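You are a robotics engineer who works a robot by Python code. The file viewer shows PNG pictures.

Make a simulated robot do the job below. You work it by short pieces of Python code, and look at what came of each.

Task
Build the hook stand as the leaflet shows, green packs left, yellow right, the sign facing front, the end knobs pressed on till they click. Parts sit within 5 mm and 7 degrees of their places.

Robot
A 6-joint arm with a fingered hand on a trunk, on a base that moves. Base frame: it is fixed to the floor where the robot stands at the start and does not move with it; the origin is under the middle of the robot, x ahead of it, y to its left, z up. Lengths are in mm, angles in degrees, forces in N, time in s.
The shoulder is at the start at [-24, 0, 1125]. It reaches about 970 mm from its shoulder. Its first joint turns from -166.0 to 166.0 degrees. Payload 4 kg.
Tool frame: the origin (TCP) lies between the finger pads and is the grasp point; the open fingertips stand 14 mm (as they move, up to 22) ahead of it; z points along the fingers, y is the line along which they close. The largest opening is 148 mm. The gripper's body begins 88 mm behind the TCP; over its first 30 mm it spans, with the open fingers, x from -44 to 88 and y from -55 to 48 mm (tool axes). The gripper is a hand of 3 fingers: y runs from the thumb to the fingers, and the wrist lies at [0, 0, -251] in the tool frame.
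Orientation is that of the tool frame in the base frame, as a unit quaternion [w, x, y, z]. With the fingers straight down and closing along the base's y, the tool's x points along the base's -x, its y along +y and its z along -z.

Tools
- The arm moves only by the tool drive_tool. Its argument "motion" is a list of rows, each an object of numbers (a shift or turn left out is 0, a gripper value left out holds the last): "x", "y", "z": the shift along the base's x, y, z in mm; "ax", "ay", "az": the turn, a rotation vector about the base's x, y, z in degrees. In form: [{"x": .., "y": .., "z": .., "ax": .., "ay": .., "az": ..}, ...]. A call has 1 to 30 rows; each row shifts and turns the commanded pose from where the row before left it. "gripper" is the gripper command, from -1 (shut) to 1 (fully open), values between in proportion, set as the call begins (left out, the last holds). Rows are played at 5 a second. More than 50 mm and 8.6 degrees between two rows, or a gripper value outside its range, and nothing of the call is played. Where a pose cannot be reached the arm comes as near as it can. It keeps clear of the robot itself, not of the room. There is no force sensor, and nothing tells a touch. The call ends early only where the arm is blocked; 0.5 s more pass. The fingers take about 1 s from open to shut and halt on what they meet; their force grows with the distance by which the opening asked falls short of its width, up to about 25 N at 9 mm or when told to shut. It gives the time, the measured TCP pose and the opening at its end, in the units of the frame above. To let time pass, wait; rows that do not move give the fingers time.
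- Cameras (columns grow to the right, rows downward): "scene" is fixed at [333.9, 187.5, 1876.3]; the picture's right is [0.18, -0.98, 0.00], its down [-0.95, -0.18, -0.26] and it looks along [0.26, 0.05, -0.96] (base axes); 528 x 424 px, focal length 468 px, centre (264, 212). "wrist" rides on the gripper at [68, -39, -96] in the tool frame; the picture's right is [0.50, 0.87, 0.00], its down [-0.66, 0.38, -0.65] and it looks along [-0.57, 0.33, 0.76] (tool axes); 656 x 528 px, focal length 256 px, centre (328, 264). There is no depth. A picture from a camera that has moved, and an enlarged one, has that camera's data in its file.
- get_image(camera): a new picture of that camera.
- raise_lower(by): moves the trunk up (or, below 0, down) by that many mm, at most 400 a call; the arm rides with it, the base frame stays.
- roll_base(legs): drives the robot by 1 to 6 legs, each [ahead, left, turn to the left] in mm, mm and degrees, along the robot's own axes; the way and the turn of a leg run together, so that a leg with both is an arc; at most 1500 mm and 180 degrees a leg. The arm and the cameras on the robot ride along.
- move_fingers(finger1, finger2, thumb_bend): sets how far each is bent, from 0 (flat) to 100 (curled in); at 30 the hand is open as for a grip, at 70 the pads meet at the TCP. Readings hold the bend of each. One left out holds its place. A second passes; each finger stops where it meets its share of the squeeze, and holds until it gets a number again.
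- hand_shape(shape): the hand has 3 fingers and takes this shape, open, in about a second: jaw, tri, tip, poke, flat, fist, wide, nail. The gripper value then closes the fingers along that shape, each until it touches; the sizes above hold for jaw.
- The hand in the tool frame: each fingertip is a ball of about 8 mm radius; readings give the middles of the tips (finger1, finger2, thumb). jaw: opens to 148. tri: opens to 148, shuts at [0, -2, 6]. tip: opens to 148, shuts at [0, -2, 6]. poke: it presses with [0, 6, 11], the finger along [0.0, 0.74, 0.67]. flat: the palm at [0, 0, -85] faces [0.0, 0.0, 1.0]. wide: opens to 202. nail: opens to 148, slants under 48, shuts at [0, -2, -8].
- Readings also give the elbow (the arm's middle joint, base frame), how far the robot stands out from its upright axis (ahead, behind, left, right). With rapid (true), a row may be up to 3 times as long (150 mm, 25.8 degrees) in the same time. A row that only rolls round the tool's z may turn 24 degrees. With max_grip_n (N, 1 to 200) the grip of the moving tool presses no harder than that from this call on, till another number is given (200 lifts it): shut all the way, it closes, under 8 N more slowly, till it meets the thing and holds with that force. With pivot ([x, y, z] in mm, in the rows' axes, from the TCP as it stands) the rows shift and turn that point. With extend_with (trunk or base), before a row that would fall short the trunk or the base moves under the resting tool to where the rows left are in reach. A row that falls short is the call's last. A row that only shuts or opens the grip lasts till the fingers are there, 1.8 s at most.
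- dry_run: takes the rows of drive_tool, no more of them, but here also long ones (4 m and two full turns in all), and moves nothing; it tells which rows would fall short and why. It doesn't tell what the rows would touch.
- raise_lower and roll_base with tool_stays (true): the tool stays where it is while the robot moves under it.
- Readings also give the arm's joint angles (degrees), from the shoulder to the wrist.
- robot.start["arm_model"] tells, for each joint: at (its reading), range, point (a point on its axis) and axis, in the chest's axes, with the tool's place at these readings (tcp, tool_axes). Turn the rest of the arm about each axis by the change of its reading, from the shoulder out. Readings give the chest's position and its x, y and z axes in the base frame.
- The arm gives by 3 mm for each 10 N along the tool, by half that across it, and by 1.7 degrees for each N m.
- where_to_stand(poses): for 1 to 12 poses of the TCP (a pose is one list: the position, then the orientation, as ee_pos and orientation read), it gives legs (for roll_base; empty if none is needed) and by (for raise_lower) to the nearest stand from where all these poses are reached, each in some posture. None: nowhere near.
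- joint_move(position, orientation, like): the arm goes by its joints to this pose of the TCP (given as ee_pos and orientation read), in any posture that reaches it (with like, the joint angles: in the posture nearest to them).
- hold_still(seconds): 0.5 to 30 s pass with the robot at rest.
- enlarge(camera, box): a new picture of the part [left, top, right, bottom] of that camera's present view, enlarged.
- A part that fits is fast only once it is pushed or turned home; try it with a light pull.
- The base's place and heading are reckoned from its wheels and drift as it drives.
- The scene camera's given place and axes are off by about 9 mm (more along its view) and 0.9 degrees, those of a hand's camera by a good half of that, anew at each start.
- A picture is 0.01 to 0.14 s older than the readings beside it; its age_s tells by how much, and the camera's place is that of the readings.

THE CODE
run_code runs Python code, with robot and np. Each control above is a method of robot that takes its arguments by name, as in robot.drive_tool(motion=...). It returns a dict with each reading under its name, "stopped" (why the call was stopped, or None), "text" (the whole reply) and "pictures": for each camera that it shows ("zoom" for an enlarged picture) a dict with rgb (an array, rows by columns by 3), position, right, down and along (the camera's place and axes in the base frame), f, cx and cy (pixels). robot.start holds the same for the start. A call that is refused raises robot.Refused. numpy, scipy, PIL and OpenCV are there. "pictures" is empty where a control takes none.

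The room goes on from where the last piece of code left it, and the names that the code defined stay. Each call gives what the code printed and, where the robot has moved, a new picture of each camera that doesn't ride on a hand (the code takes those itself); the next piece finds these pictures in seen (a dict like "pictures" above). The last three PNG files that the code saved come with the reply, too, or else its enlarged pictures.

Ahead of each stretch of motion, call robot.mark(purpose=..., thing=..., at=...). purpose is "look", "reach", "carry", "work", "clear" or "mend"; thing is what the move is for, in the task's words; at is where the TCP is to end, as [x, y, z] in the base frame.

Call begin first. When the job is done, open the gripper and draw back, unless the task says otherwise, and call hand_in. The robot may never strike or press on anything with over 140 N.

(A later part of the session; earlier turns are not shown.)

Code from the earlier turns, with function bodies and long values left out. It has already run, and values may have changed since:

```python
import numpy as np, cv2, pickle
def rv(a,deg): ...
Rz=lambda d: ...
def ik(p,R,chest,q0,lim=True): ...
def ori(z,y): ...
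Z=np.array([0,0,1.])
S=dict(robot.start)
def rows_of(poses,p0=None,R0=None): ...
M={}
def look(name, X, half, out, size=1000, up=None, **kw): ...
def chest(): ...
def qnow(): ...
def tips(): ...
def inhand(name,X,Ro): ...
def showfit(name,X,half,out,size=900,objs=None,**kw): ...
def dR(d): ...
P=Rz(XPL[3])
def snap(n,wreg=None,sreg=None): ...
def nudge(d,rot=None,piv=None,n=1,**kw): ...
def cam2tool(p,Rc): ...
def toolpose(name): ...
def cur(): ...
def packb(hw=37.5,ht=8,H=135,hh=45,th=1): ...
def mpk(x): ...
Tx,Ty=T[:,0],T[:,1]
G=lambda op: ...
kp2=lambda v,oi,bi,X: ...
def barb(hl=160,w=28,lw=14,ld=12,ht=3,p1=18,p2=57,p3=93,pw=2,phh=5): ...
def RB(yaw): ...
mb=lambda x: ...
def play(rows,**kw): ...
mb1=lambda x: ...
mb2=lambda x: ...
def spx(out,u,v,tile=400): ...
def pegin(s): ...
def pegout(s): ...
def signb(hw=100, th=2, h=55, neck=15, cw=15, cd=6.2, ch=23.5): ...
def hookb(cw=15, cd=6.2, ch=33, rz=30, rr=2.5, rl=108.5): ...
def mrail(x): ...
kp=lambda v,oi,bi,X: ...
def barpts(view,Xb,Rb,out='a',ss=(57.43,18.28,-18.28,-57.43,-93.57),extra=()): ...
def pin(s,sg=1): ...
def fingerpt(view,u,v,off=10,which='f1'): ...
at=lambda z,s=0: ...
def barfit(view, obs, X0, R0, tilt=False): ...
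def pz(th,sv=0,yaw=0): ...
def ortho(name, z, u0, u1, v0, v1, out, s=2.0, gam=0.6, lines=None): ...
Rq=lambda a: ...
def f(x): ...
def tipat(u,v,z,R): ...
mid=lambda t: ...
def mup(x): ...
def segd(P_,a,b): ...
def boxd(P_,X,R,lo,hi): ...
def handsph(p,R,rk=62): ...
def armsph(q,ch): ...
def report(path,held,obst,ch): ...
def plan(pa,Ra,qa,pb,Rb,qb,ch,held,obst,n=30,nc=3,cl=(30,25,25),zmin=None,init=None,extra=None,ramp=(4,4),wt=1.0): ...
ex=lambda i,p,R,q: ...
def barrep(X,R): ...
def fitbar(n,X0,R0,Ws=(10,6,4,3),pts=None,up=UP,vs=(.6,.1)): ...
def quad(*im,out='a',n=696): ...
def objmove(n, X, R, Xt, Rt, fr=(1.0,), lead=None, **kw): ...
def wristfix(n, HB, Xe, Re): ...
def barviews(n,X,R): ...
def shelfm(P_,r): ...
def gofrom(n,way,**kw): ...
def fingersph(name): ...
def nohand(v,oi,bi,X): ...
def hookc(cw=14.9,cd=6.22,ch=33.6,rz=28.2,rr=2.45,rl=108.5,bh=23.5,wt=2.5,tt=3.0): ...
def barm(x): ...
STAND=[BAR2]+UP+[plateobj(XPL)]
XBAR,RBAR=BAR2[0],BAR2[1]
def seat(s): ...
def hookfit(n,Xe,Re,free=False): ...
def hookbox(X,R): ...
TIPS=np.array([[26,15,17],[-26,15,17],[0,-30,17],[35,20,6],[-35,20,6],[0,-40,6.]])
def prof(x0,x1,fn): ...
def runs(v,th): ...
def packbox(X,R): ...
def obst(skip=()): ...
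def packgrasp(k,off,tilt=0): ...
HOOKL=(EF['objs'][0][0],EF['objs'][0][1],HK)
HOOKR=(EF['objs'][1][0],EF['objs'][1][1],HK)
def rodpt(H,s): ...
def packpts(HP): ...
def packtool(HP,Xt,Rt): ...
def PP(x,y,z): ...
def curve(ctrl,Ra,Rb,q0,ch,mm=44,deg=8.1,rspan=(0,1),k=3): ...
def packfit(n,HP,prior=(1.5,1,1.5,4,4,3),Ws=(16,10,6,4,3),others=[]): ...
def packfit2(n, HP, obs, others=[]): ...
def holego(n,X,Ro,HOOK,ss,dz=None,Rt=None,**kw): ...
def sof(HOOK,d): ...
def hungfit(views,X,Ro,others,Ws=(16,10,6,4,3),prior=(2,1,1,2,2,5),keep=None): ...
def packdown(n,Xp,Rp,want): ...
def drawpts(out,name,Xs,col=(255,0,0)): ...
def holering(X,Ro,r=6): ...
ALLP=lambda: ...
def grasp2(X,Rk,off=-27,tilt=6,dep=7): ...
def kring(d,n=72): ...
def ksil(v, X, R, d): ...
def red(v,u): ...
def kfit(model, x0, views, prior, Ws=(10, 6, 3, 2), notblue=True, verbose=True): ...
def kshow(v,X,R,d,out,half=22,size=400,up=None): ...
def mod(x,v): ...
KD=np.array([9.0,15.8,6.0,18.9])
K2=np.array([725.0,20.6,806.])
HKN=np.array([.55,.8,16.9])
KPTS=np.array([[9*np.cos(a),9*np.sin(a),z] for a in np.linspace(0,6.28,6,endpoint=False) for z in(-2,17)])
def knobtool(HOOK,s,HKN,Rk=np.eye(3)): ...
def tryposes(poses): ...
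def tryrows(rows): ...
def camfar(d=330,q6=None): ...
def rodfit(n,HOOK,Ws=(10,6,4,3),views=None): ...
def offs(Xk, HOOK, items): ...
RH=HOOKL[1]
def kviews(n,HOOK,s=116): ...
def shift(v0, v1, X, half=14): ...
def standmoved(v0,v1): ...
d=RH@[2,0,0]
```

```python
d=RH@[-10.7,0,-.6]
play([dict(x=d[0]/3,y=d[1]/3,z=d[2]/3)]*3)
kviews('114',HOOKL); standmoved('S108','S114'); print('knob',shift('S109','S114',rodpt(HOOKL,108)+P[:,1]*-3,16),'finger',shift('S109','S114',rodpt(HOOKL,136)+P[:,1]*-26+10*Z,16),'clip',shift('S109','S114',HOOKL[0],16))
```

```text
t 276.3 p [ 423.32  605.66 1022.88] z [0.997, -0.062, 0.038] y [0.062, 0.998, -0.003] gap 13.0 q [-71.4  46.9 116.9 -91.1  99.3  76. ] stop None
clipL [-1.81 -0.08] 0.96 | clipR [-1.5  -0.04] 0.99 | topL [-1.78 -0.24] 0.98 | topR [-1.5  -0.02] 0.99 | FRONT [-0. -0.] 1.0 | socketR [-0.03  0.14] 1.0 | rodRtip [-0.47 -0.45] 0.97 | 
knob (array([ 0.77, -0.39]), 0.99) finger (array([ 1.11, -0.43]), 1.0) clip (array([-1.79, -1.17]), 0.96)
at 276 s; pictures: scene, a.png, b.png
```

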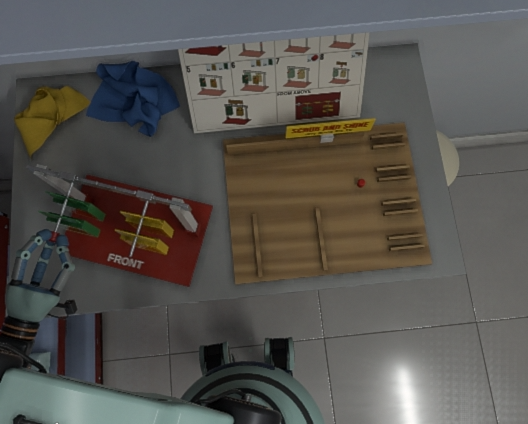

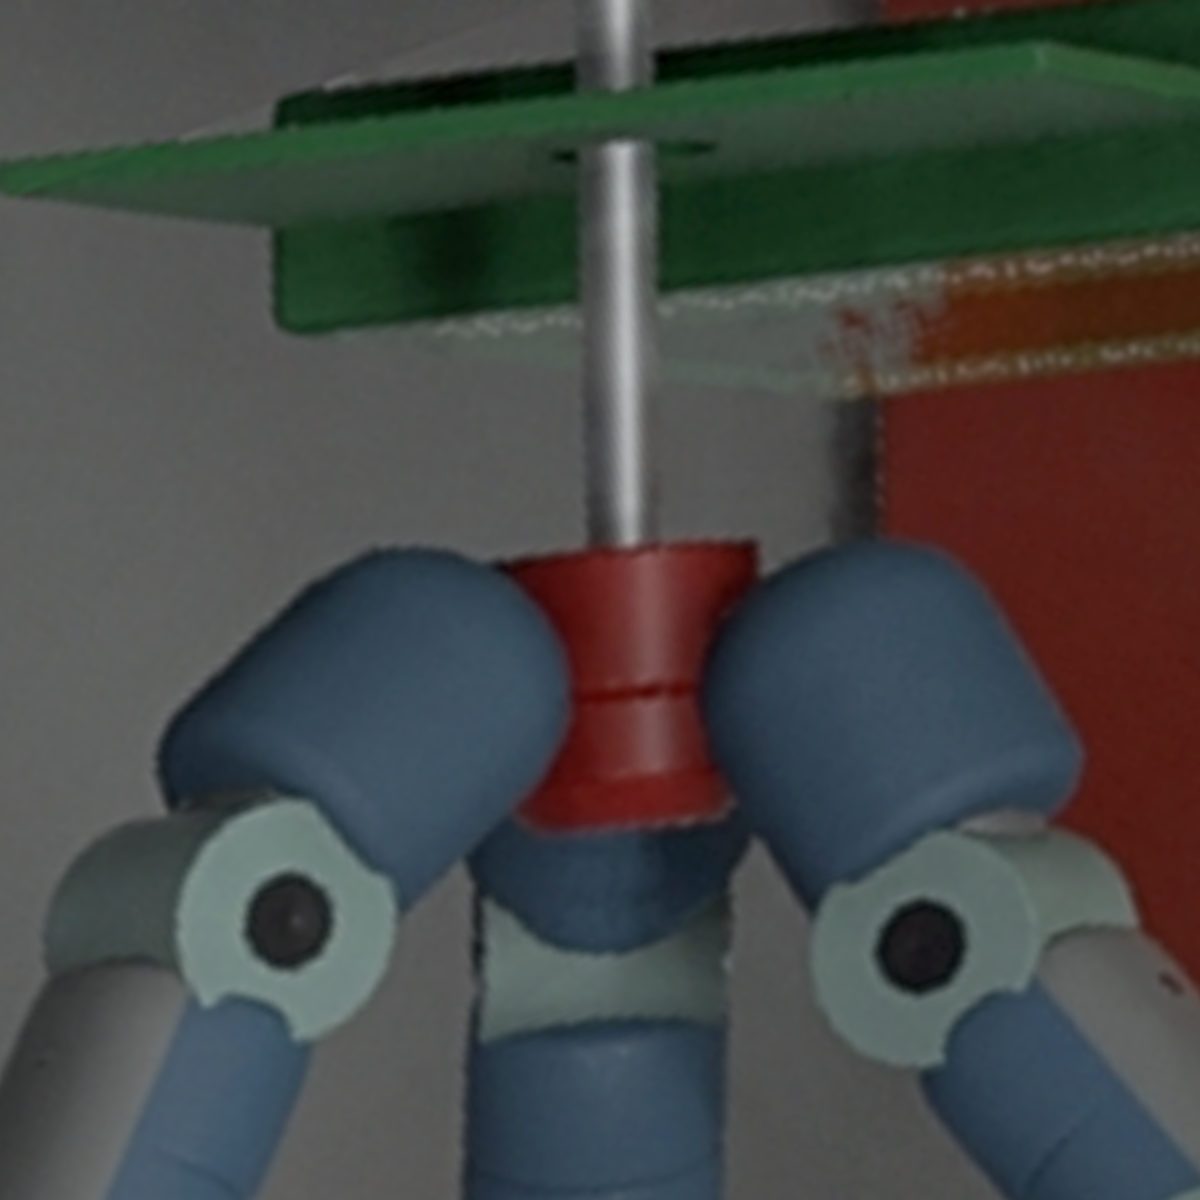

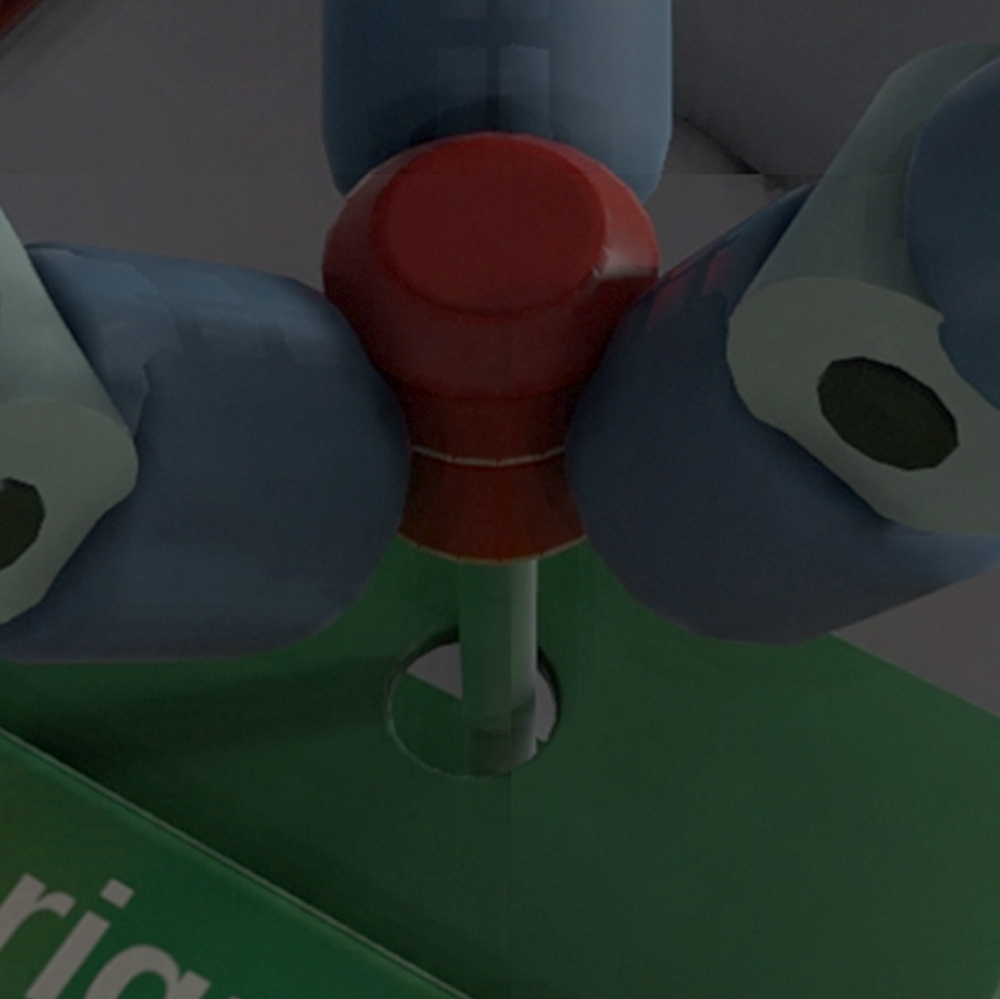

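```python
d=RH@[-3,0,-.5]
play([dict(x=d[0]/2,y=d[1]/2,z=d[2]/2)]*2)
kviews('115',HOOKL); standmoved('S108','S115'); print('knob',shift('S114','S115',rodpt(HOOKL,108)+P[:,1]*-3,16),'finger',shift('S114','S115',rodpt(HOOKL,136)+P[:,1]*-26+10*Z,16),'clip',shift('S114','S115',HOOKL[0],16),'pack',shift('S114','S115',rodpt(HOOKL,78)+14*Z,16))
```

```text
t 277.2 p [ 422.22  605.82 1022.87] z [0.997, -0.062, 0.035] y [0.062, 0.998, -0.004] gap 12.9 q [-71.6  46.9 116.8 -90.8  99.4  76. ] stop None
clipL [-3.34 -0.06] 0.95 | clipR [-3.13 -0.12] 0.99 | topL [-3.34 -0.1 ] 0.97 | topR [-2.99 -0.04] 0.99 | FRONT [-0. -0.] 1.0 | socketR [-0.07  0.27] 1.0 | rodRtip [-0.87 -0.58] 0.9 | 
knob (array([-1.74,  0.19]), 1.0) finger (array([-1.92,  0.3 ]), 1.0) clip (array([-1.58,  4.16]), 0.92) pack (array([-1.4 ,  0.15]), 0.99)
at 277 s; pictures: scene, a.png, b.png
```

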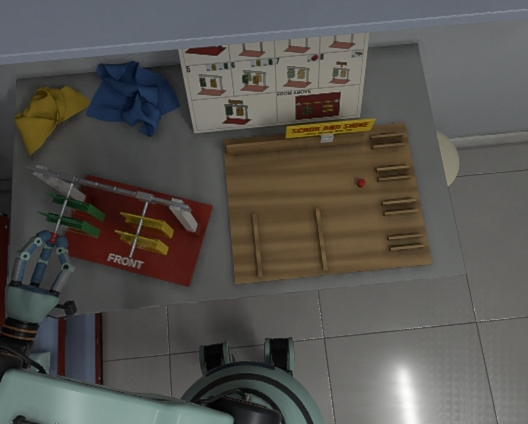

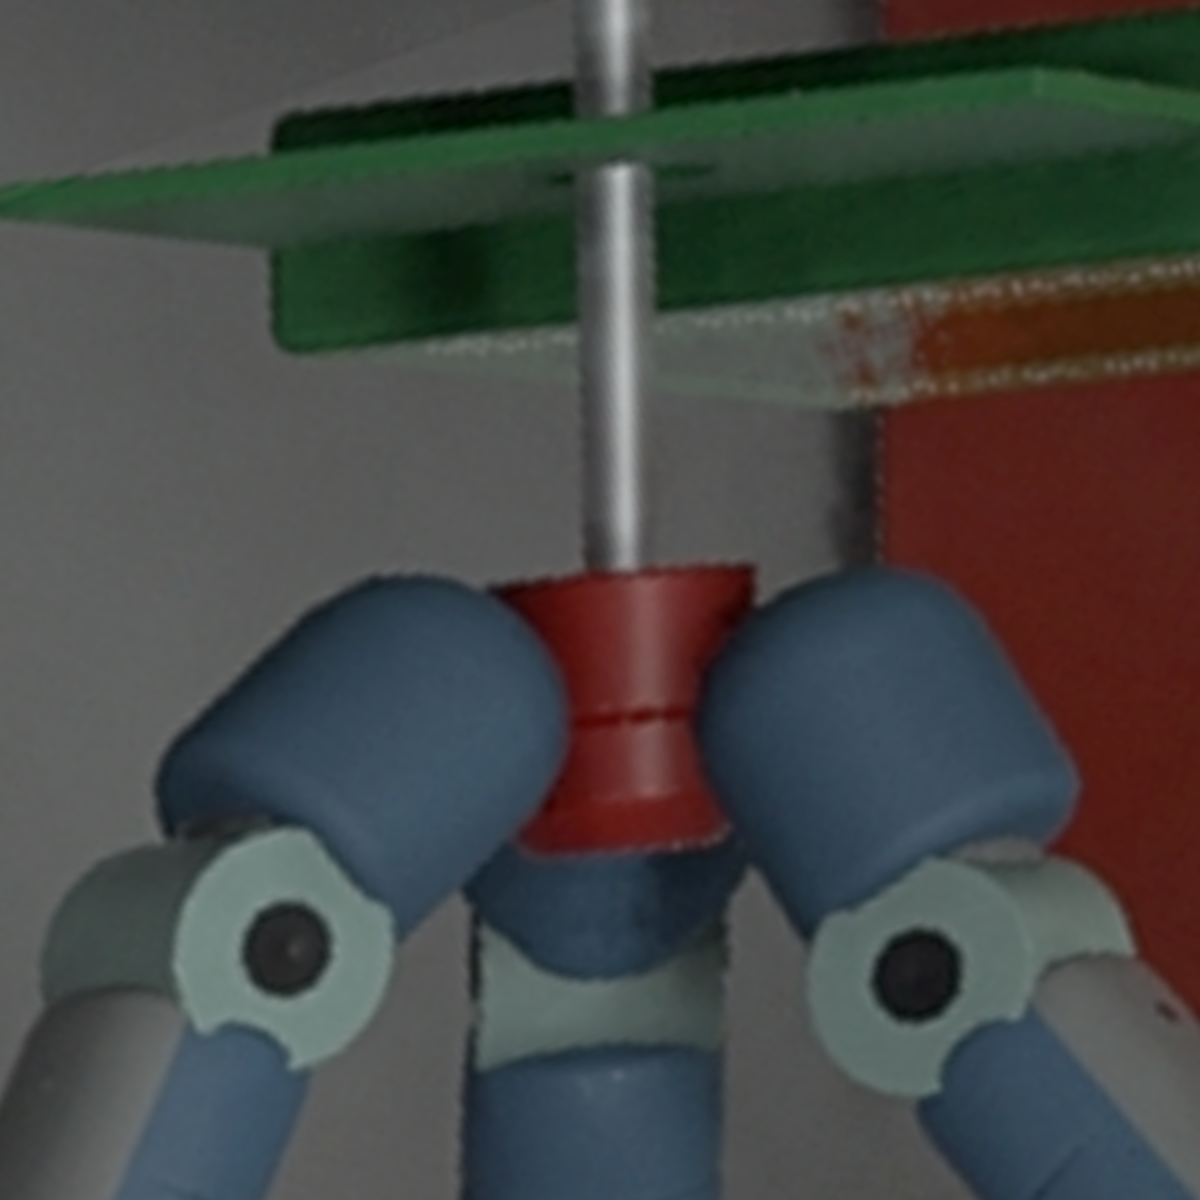

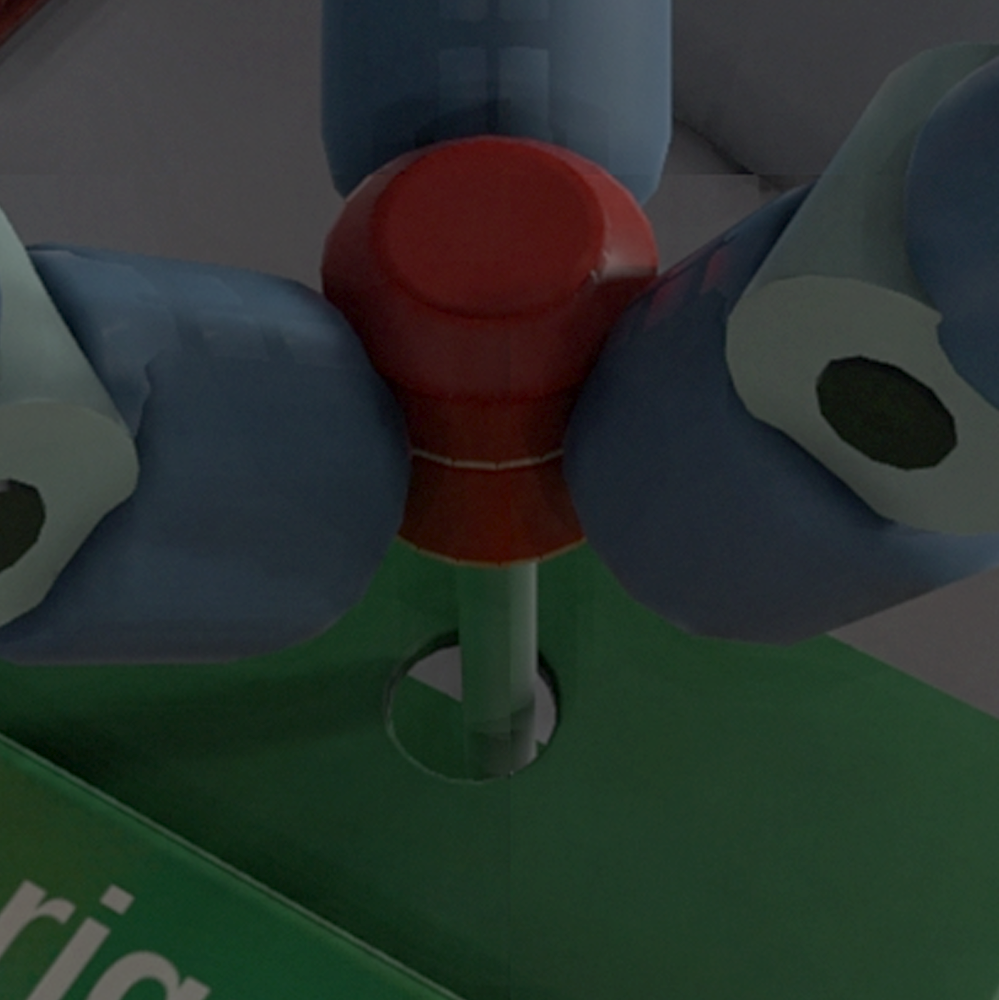

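```python
d=RH@[5,0,.6]
play([dict(x=d[0]/2,y=d[1]/2,z=d[2]/2)]*2)
p,R=cur(); robot.mark(purpose='clear',thing='end knob (left)',at=[float(v) for v in p-30*RH[:,0]])
play([{},{}],gripper=G(38),max_grip_n=200)
d=-RH[:,0]
play([dict(x=d[0]*s,y=d[1]*s,z=d[2]*s) for s in(6,11,13)])
snap('116',sreg=[0,90,270,300]); standmoved('S108','S116')
look('S116',rodpt(HOOKL,110),42,'a',1200,up=HOOKL[1][:,0],gam=0.8); p,R=toolpose('W116'); look('W116',p+R@[0,0,50],40,'b',900,gam=0.7)
```

```text
t 278.1 p [ 423.97  606.08 1023.99] z [0.997, -0.062, 0.037] y [0.063, 0.998, -0.001] gap 12.9 q [-71.2  46.8 116.9 -91.3  99.3  76. ] stop None
t 279.5 p [ 424.06  605.92 1023.9 ] z [0.997, -0.063, 0.037] y [0.064, 0.998, -0.002] gap 39.5 q [-71.2  46.8 116.9 -91.2  99.3  76. ] stop None
t 280.5 p [ 393.97  607.52 1022.11] z [0.997, -0.063, 0.035] y [0.064, 0.998, -0.003] gap 39.7 q [-75.1  47.5 116.3 -87.5 100.3  76. ] stop None
clipL [ 0.17 -0.08] 0.96 | clipR [ 0.31 -0.05] 0.99 | topL [ 0.21 -0.22] 0.99 | topR [ 0.31 -0.05] 0.99 | FRONT [-0. -0.] 1.0 | socketR [ 0.17 -0.09] 1.0 | rodRtip [-0. -0.] 0.99 |
at 281 s; pictures: scene, a.png, b.png
```

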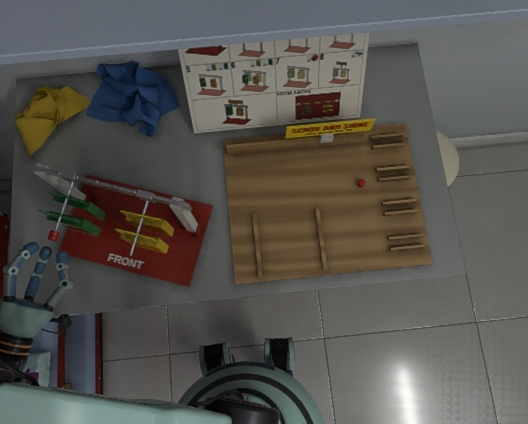

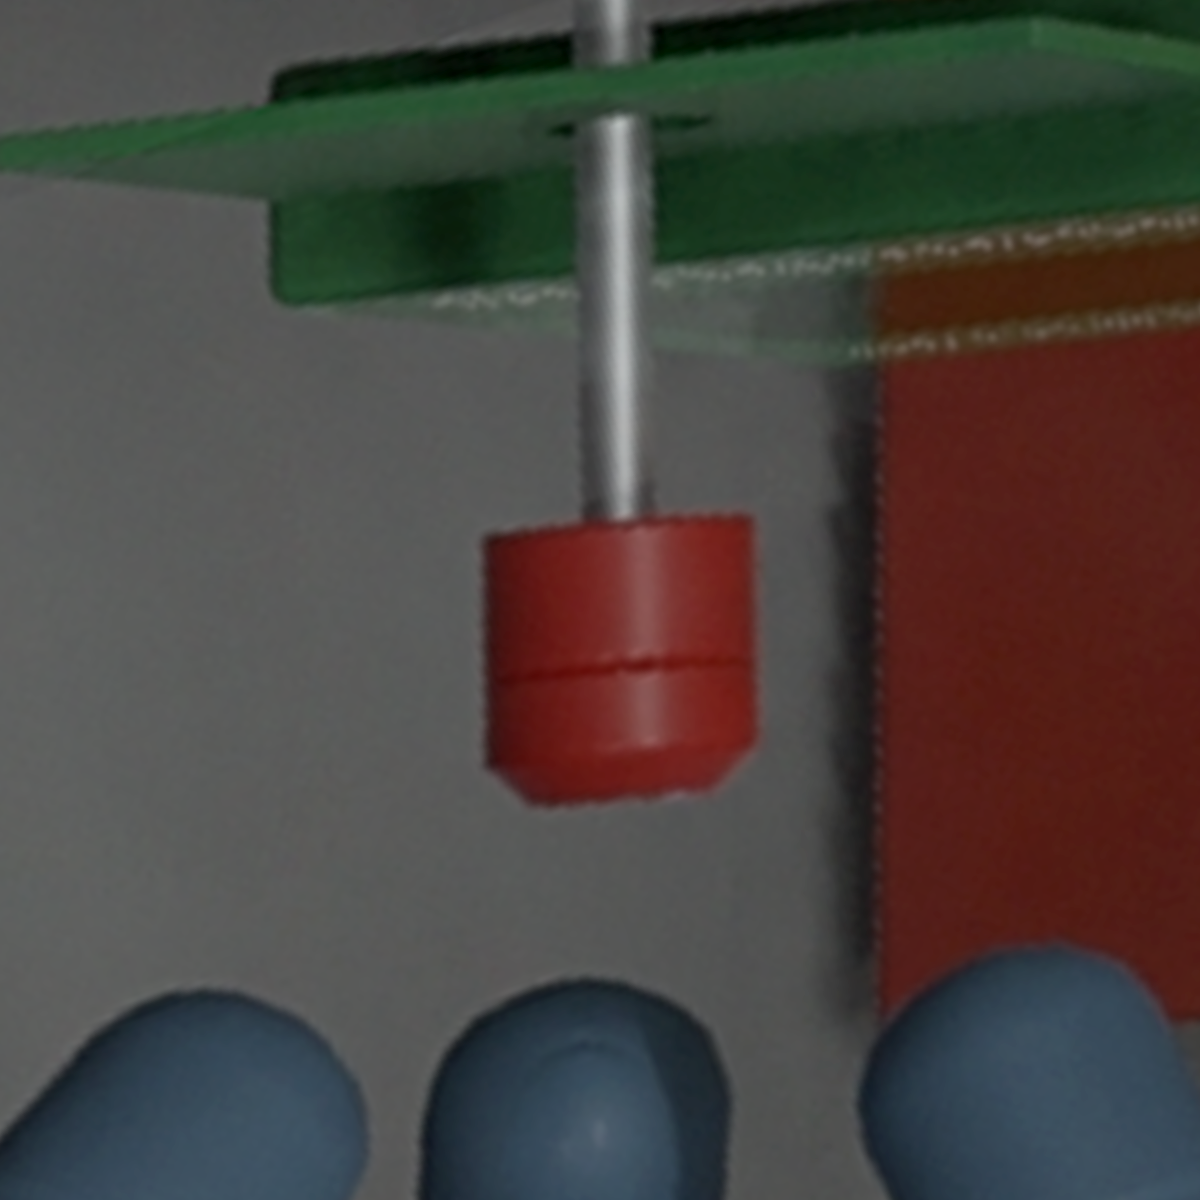

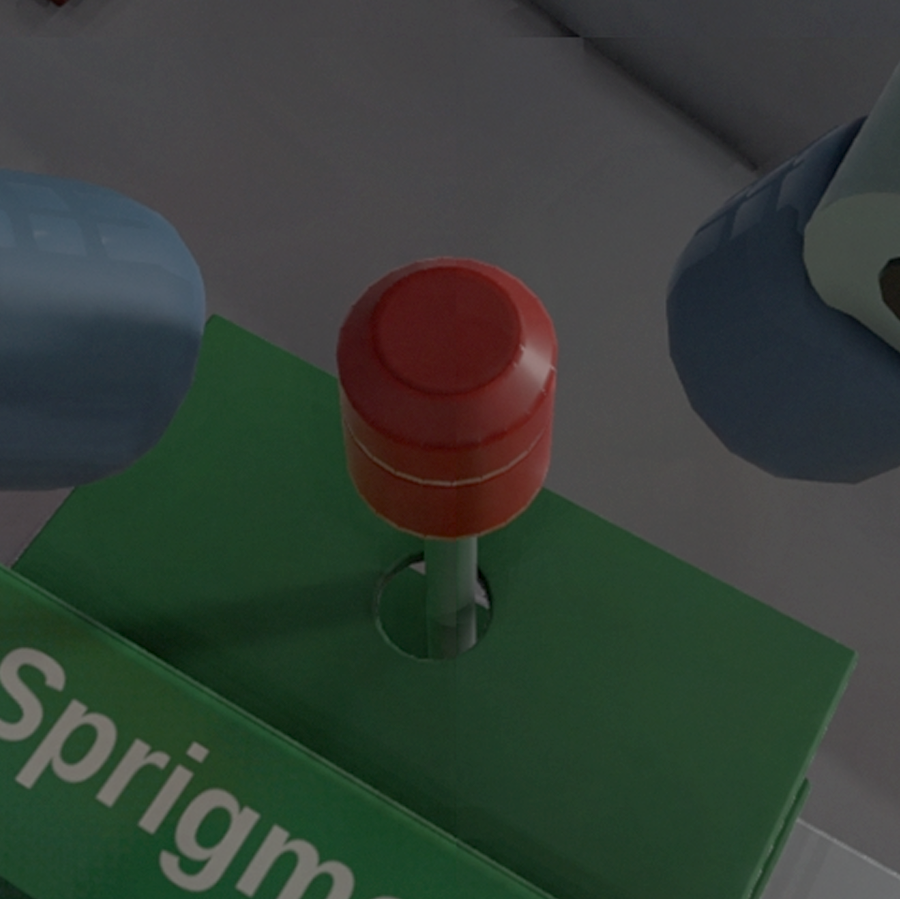

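```python
def knobbox(HOOK): return [(rodpt(HOOK,0),HOOK[1],[-124,-9,-9],[-104.5,9,9])]
KB=knobbox(HOOKL); OB=obst()+KB
pa,R0=cur(); qa=qnow(); ch=chest(); Rg=ori(-Z,Rz(-65)@Tx); pg=K2+17.5*Z; ph=pg+30*Z
qb=ik(ph+25*Z,Rg,ch,np.array([30,40,95,0,40,35.]))[0]; print(qa,qb)
path=plan(pa,R0,qa,ph+25*Z,Rg,qb,ch,TIPS,OB,cl=(45,38,30),nc=3,init=[[-68,28,113,-60,97,68],[-25,8,112,-25,85,55],[25,20,105,0,55,40]],extra=camfar(325,(qa[5],qb[5])),zmin=60); report(path,TIPS,OB,ch)
rows=rows_of([(p,R) for p,R,q in path]+[(ph+8*Z,Rg),(ph,Rg)]); t=tryrows(rows); print(len(rows),t)
for roll in(270,255,240):
    z=HOOKR[1][:,0]; R=rv(z,roll-270)@ori(z,P[:,1]); p=rodpt(HOOKR,132)-R@HKN; print(roll,ik(p,R,ch,np.array([-75,43,144,-84,98,90.])),tryposes([(p,R),(p-8*z,R)])[:140])
```

```text
[-75.1  47.5 116.3 -87.5 100.3  76. ] [33.91 42.44 85.56  5.9  45.84 26.78]
cost 642 rows 23
0 [-159.   64. 1025.] q [-76.  47. 116. -84. 101.  75.] held 24 hand 47 arm 219 self 188 shelf 276 zmin 990 vmax 560
1 [-168.   39. 1036.] q [-77.  45. 115. -75. 102.  73.] held 31 hand 47 arm 226 self 188 shelf 277 zmin 1000 vmax 570
2 [-169.   17. 1050.] q [-76.  42. 114. -68. 102.  71.] held 49 hand 45 arm 223 self 188 shelf 273 zmin 1014 vmax 576
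3 [-165.   -4. 1065.] q [-74.  38. 113. -63. 102.  69.] held 63 hand 48 arm 212 self 189 shelf 264 zmin 1029 vmax 577
4 [-155.  -23. 1080.] q [-71.  34. 113. -58. 102.  67.] held 63 hand 54 arm 197 self 189 shelf 249 zmin 1044 vmax 573
5 [-141.  -42. 1095.] q [-68.  29. 112. -55. 101.  65.] held 49 hand 53 arm 182 self 191 shelf 226 zmin 1060 vmax 562
6 [-124.  -62. 1109.] q [-63.  25. 112. -51. 100.  63.] held 49 hand 44 arm 172 self 192 shelf 205 zmin 1074 vmax 543
7 [-103.  -84. 1121.] q [-58.  20. 111. -49.  99.  61.] held 49 hand 37 arm 169 self 195 shelf 187 zmin 1087 vmax 517
8 [ -82. -108. 1130.] q [-52.  16. 110. -46.  97.  58.] held 57 hand 44 arm 177 self 197 shelf 154 zmin 1098 vmax 483
9 [ -58. -133. 1136.] q [-45.  13. 110. -43.  94.  56.] held 63 hand 53 arm 193 self 200 shelf 117 zmin 1105 vmax 442
10 [ -34. -160. 1137.] q [-38.  11. 109. -41.  91.  54.] held 53 hand 45 arm 205 self 202 shelf 83 zmin 1107 vmax 395
11 [ -10. -188. 1130.] q [-30.   9. 108. -38.  87.  51.] held 46 hand 39 arm 202 self 202 shelf 59 zmin 1100 vmax 344
12 [  16. -216. 1114.] q [-21.  10. 107. -34.  82.  48.] held 54 hand 40 arm 196 self 202 shelf 42 zmin 1085 vmax 289
13 [  41. -244. 1091.] q [-13.  12. 106. -30.  77.  46.] held 83 hand 61 arm 188 self 202 shelf 39 zmin 1063 vmax 232
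14 [  65. -271. 1066.] q [ -6.  14. 104. -27.  72.  43.] held 113 hand 53 arm 184 self 202 shelf 35 zmin 1039 vmax 184
15 [  86. -299. 1040.] q [  1.  17. 103. -23.  67.  41.] held 141 hand 64 arm 182 self 202 shelf 39 zmin 1013 vmax 145
16 [ 106. -327. 1013.] q [  7.  21. 101. -19.  63.  39.] held 132 hand 93 arm 189 self 202 shelf 44 zmin 987 vmax 105
17 [ 125. -356.  986.] q [ 13.  24.  99. -15.  59.  37.] held 109 hand 88 arm 205 self 202 shelf 49 zmin 961 vmax 64
18 [ 143. -386.  959.] q [ 18.  28.  97. -11.  55.  35.] held 95 hand 70 arm 214 self 202 shelf 49 zmin 936 vmax 22
19 [ 161. -417.  933.] q [23. 32. 95. -7. 52. 32.] held 87 hand 54 arm 207 self 202 shelf 56 zmin 912 vmax -20
20 [ 179. -449.  909.] q [28. 36. 92. -2. 49. 30.] held 79 hand 40 arm 189 self 202 shelf 68 zmin 889 vmax -63
21 [ 200. -480.  886.] q [32. 41. 88.  3. 47. 28.] held 69 hand 31 arm 172 self 202 shelf 84 zmin 868 vmax -107
22 [ 210. -492.  879.] q [34. 42. 86.  6. 46. 27.] held 64 hand 27 arm 167 self 202 shelf 91 zmin 862 vmax -125
25 every row is in reach
270 (array([-77.25,  42.88, 143.56, -81.96,  97.88,  99.03]), np.float64(2.4116620165382783e-13)) every row is in reach
255 (array([-77.25,  42.84, 143.55, -81.97,  97.88,  83.98]), np.float64(1.2710574864626038e-13)) every row is in reach
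240 (array([-77.25,  42.81, 143.52, -81.98,  97.89,  68.92]), np.float64(2.3437142008433856e-13)) every row is in reach
at 281 s; pictures: scene
```

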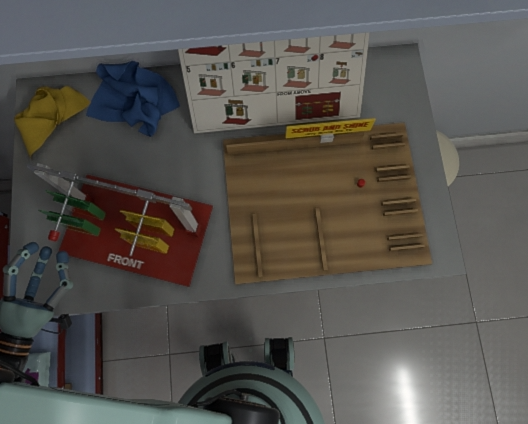

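```python
report([(ph,Rg,qb),(pg,Rg,qb)],TIPS,OB,ch)
robot.mark(purpose='reach',thing='end knob (right)',at=[float(v) for v in pg])
play(rows,gripper=G(38))
snap('117',sreg=[0,90,270,300])
x=kfit(lambda x,v:(K2+x,np.eye(3),KD),np.zeros(3),['W117'],[3,3,2],Ws=(20,12,6,3,2)); Xk=K2+x
print(inhand('W117',Xk,np.eye(3))[0]); kshow('W117',Xk,np.eye(3),KD,'a',half=50,size=800); showfit('S117',XBAR-60*P[:,0]-30*Z,170,'b',objs=ALLP())
```

```text
0 [ 210. -492.  854.] q [34. 42. 86.  6. 46. 27.] held 64 hand 27 arm 167 self 226 shelf 91 zmin 836 vmax -125
1 [ 210. -492.  824.] q [34. 42. 86.  6. 46. 27.] held 64 hand 27 arm 167 self 256 shelf 91 zmin 806 vmax -125
t 286.0 p [728.64  21.28 855.04] z [-0.0, -0.0, -1.0] y [0.666, -0.746, 0.0] gap 39.7 q [33.5 45.2 84.7  6.  44.  27. ] stop None
x [ 1.15 -1.28  0.01] 
sd [0.06 0.15 0.25]
   W117 90 0.23
[-3.14 -0.2  49.03]
at 286 s; pictures: scene, a.png, b.png
```

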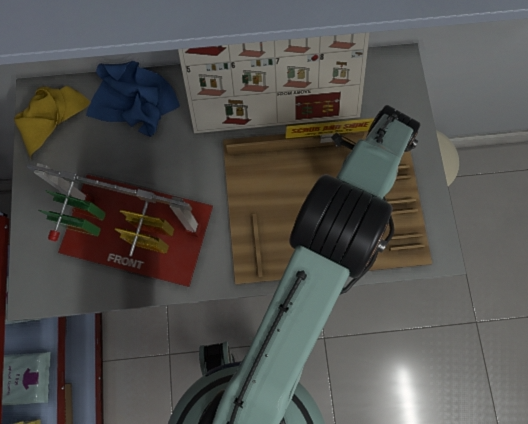

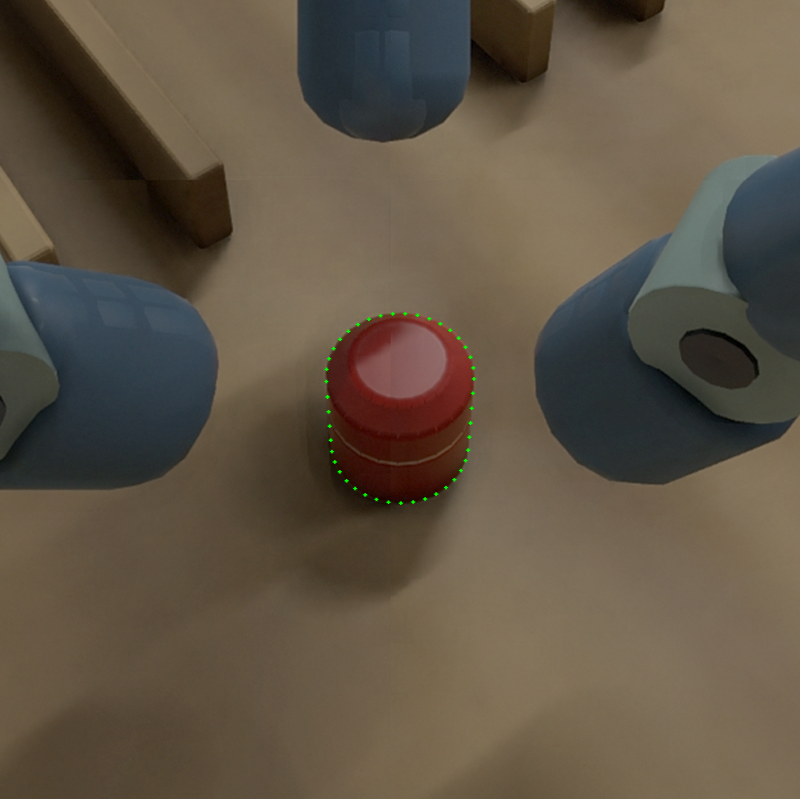

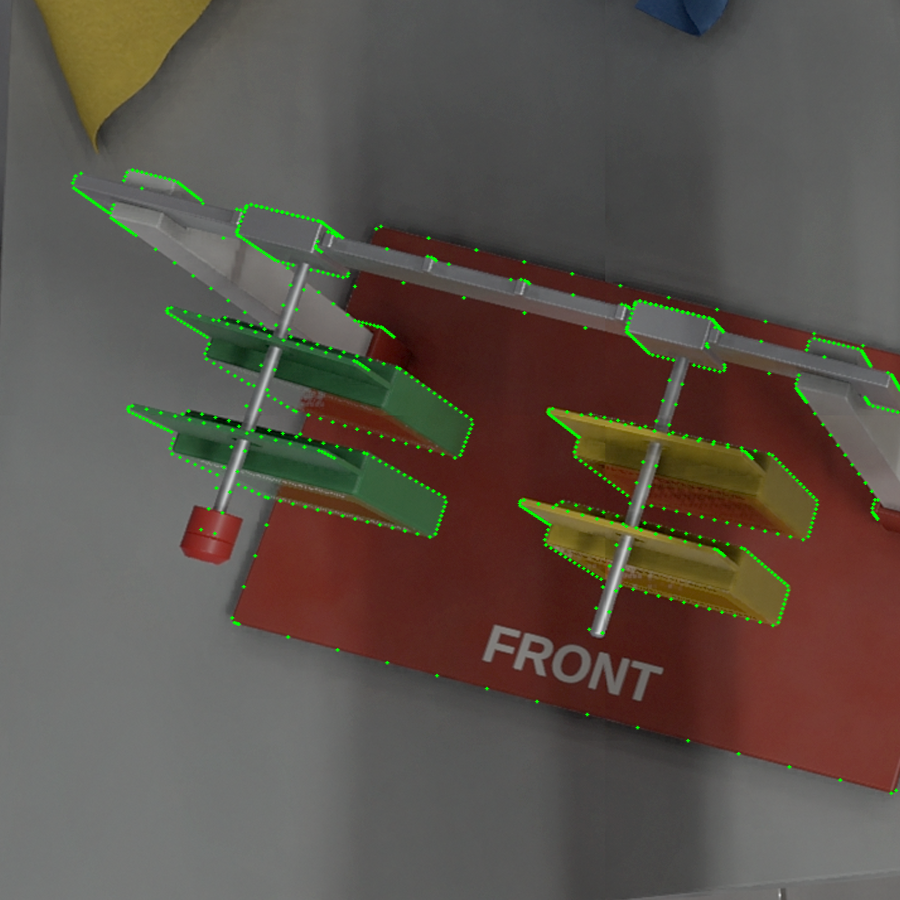

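```python
p,R=toolpose('W117'); Rt=Rg; pt=Xk+19.0*Z; d=pt-p
gofrom('117',[(p+d*[1,1,.45],Rt),(p+d*[1,1,.85],Rt),(pt,Rt)],gripper=G(28))
snap('118'); p,R=toolpose('W118'); X0=p+R@[0,0,18]
x=kfit(lambda x,v:(X0+x,np.eye(3),KD),np.zeros(3),['W118'],[2,2,2],Ws=(14,8,5,3,2)); Xk=X0+x
print(inhand('W118',Xk,np.eye(3))[0]); kshow('W118',Xk,np.eye(3),KD,'a',half=40,size=800); p,R=cur(); print((tips()-p)@R)
```

```text
t 287.1 p [725.65  18.13 824.28] z [-0.0, -0.001, -1.0] y [0.665, -0.746, 0.001] gap 27.5 q [33.6 48.2 84.5  6.3 41.1 26.4] stop None
x [0.26 1.03 0.55] 
sd [0.05 0.15 0.19]
   W118 74 0.33
[ 0.88 -0.59 17.45]
[[ 13.9   8.2   3. ]
 [-13.8   8.5   3.7]
 [ -0.2 -18.5   4.3]]
at 287 s; pictures: scene, a.png
```

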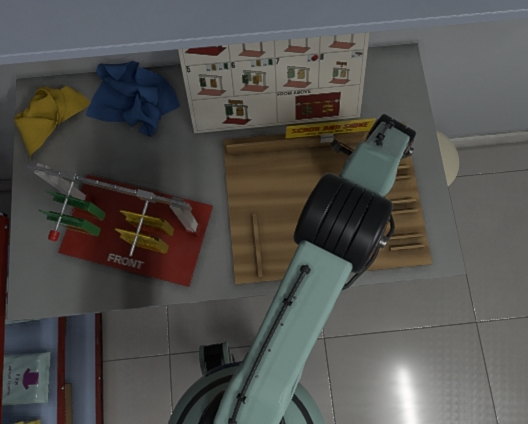

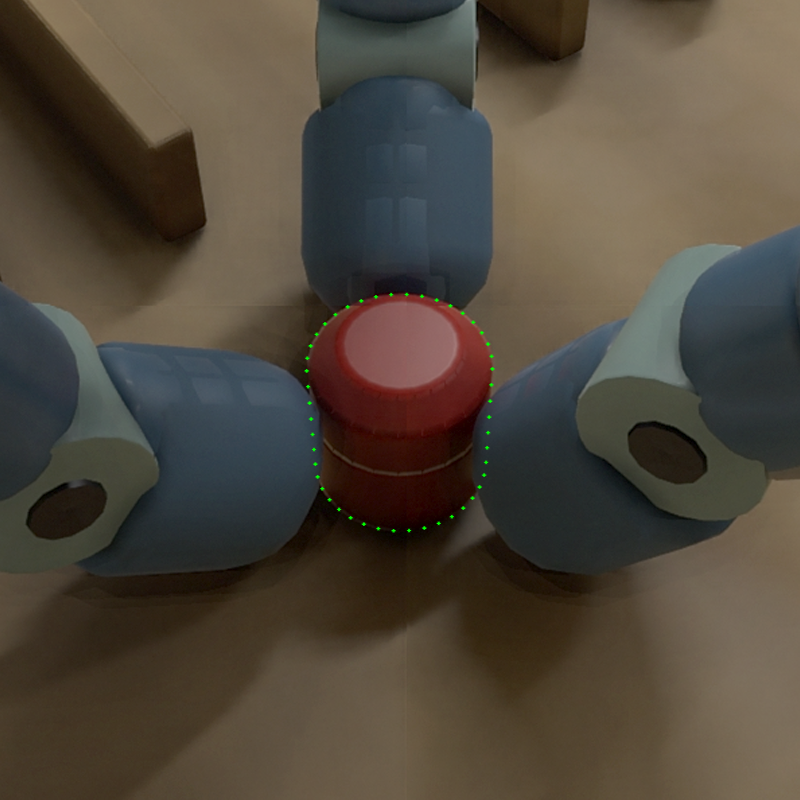

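```python
play([{}],gripper=-1,max_grip_n=18)
p,R=cur(); print((tips()-p)@R,S['bend'])
snap('119'); M['W119']['held']=True; p,R=toolpose('W119'); X0=p+R@[0,0,17.3]
x=kfit(lambda x,v:(X0+x[:3],dR(x[3:]),KD),np.zeros(6),['W119'],[2,2,2,2,2,.01],Ws=(10,6,4,3,2)); Xk=X0+x[:3]
HKN=inhand('W119',Xk,np.eye(3))[0]; print(HKN); kshow('W119',Xk,dR(x[3:]),KD,'a',half=30,size=700)
p0,R0=cur(); pa=p0+35*Z; ch=chest()
z=HOOKR[1][:,0]; Rb=rv(z,-15)@ori(z,P[:,1]); pb=rodpt(HOOKR,130)-Rb@[0,0,17.4]-3.5*Z
qa=ik(pa,R0,ch,qnow())[0]; qb=ik(pb,Rb,ch,np.array([-77,43,144,-82,98,84.]))[0]; print(qa,qb)
def ex2(i,p,R,q): return np.array([max(0,q[2]-143)*3,1.5*max(0,25+min(0,(-q[0]-60)*.9)-q[1]),.3*(q[5]-(qa[5]+(qb[5]-qa[5])*i/30))])
path=plan(pa,R0,qa,pb,Rb,qb,ch,KPTS,OB,cl=(45,38,30),nc=3,init=[[25,20,110,0,50,40],[-25,10,130,-35,75,55],[-70,32,140,-70,92,75]],extra=ex2); report(path,KPTS,OB,ch)
rows=rows_of([(p0+8*Z,R0),(p0+20*Z,R0),(pa,R0)]+[(p,R) for p,R,q in path]); t=tryrows(rows); print(len(rows),t)
```

```text
t 288.5 p [725.56  18.12 824.39] z [0.0, -0.001, -1.0] y [0.665, -0.746, 0.001] gap 13.6 q [33.6 48.2 84.5  6.3 41.1 26.4] stop None
[[ 11.4   7.7   6.4]
 [-10.8   7.7   4.7]
 [  0.6 -14.3   5.1]] [67.0, 68.0, 66.0]
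x [ 0.49  0.43  0.3   0.33  1.14 -0.  ] 
sd [0.15 0.23 0.41 1.49 0.76 0.01]
   W119 32 0.12
[ 0.65  0.   16.99]
[33.97 44.48 85.24  6.   44.1  26.56] [-76.86  43.65 143.22 -82.29  97.87  84.46]
cost 538 rows 23
0 [ 201. -485.  865.] q [33. 43. 87.  3. 44. 28.] held 102 hand 32 arm 154 self 191 shelf 94 zmin 848 vmax -112
1 [ 175. -462.  882.] q [29. 38. 93. -4. 45. 31.] held 119 hand 46 arm 167 self 191 shelf 79 zmin 864 vmax -72
2 [ 149. -441.  902.] q [ 25.  34.  98. -11.  46.  34.] held 136 hand 62 arm 182 self 191 shelf 69 zmin 883 vmax -33
3 [ 122. -421.  921.] q [ 20.  30. 104. -18.  48.  36.] held 153 hand 82 arm 198 self 191 shelf 64 zmin 902 vmax 4
4 [  96. -402.  940.] q [ 16.  25. 109. -24.  50.  39.] held 172 hand 104 arm 171 self 191 shelf 66 zmin 921 vmax 38
5 [  71. -385.  957.] q [ 10.  22. 114. -30.  52.  42.] held 191 hand 100 arm 137 self 191 shelf 74 zmin 938 vmax 70
6 [  47. -369.  973.] q [  5.  18. 119. -35.  54.  45.] held 211 hand 73 arm 108 self 191 shelf 86 zmin 953 vmax 99
7 [  24. -354.  986.] q [ -1.  15. 123. -40.  56.  48.] held 191 hand 57 arm 87 self 191 shelf 101 zmin 967 vmax 139
8 [   3. -339.  997.] q [ -7.  13. 127. -45.  59.  50.] held 173 hand 52 arm 77 self 191 shelf 116 zmin 978 vmax 179
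9 [ -16. -323. 1005.] q [-14.  12. 131. -48.  62.  53.] held 158 hand 40 arm 79 self 191 shelf 130 zmin 987 vmax 218
10 [ -34. -305. 1011.] q [-21.  12. 134. -51.  65.  56.] held 142 hand 39 arm 81 self 191 shelf 144 zmin 993 vmax 255
11 [ -52. -286. 1014.] q [-28.  12. 136. -53.  68.  59.] held 128 hand 44 arm 78 self 191 shelf 156 zmin 996 vmax 291
12 [ -70. -267. 1015.] q [-36.  14. 138. -55.  71.  62.] held 119 hand 37 arm 74 self 191 shelf 168 zmin 998 vmax 324
13 [ -87. -248. 1017.] q [-44.  17. 140. -56.  74.  64.] held 114 hand 39 arm 83 self 191 shelf 182 zmin 1001 vmax 354
14 [-103. -230. 1018.] q [-51.  20. 141. -56.  78.  67.] held 111 hand 45 arm 103 self 191 shelf 199 zmin 1003 vmax 378
15 [-117. -212. 1020.] q [-58.  23. 141. -57.  81.  69.] held 98 hand 49 arm 129 self 191 shelf 218 zmin 1006 vmax 397
16 [-130. -195. 1023.] q [-64.  27. 142. -59.  84.  72.] held 88 hand 50 arm 155 self 191 shelf 235 zmin 1009 vmax 411
17 [-140. -177. 1025.] q [-69.  30. 142. -60.  86.  74.] held 78 hand 47 arm 180 self 191 shelf 249 zmin 1013 vmax 420
18 [-149. -157. 1027.] q [-73.  34. 142. -63.  89.  76.] held 68 hand 44 arm 202 self 191 shelf 261 zmin 1016 vmax 423
19 [-154. -136. 1028.] q [-76.  37. 143. -66.  92.  79.] held 58 hand 39 arm 219 self 191 shelf 273 zmin 1018 vmax 424
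20 [-156. -113. 1027.] q [-78.  40. 143. -71.  94.  81.] held 36 hand 42 arm 227 self 191 shelf 281 zmin 1018 vmax 420
21 [-151.  -86. 1023.] q [-78.  43. 143. -79.  97.  83.] held 18 hand 48 arm 225 self 189 shelf 281 zmin 1015 vmax 414
22 [-147.  -75. 1021.] q [-77.  44. 143. -82.  98.  84.] held 14 hand 51 arm 220 self 188 shelf 278 zmin 1013 vmax 411
26 every row is in reach
at 288 s; pictures: scene, a.png
```

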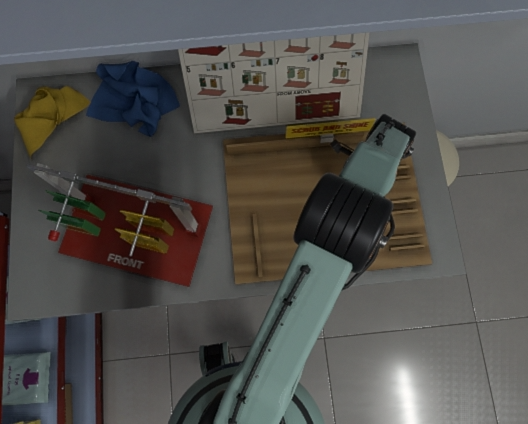

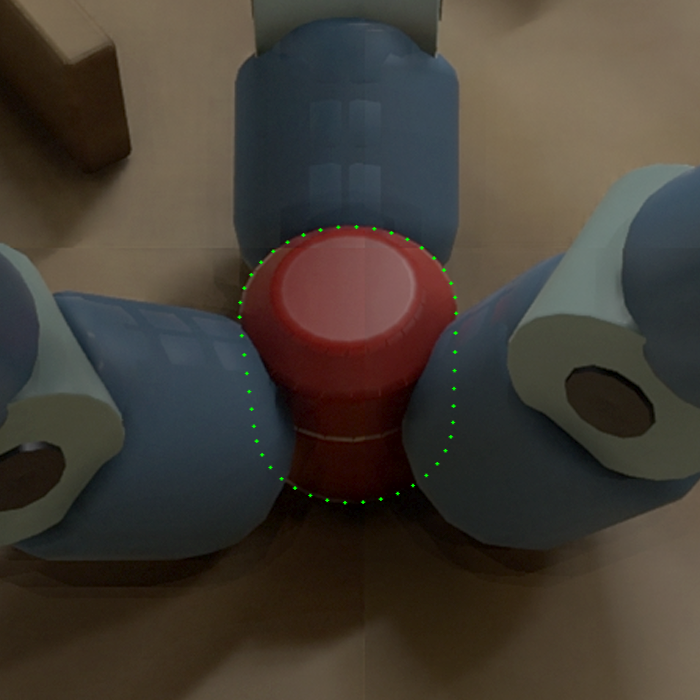

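```python
robot.mark(purpose='carry',thing='end knob (right)',at=[float(v) for v in pb+22*HOOKR[1][:,0]])
play(rows)
kviews('120',HOOKR,118)
```

```text
t 294.1 p [ 391.46  456.35 1018.82] z [0.998, -0.059, 0.02] y [0.062, 0.965, -0.257] gap 14.0 q [-76.8  43.6 143.  -82.3  97.5  84.3] stop None
at 294 s; pictures: scene, a.png, b.png
```

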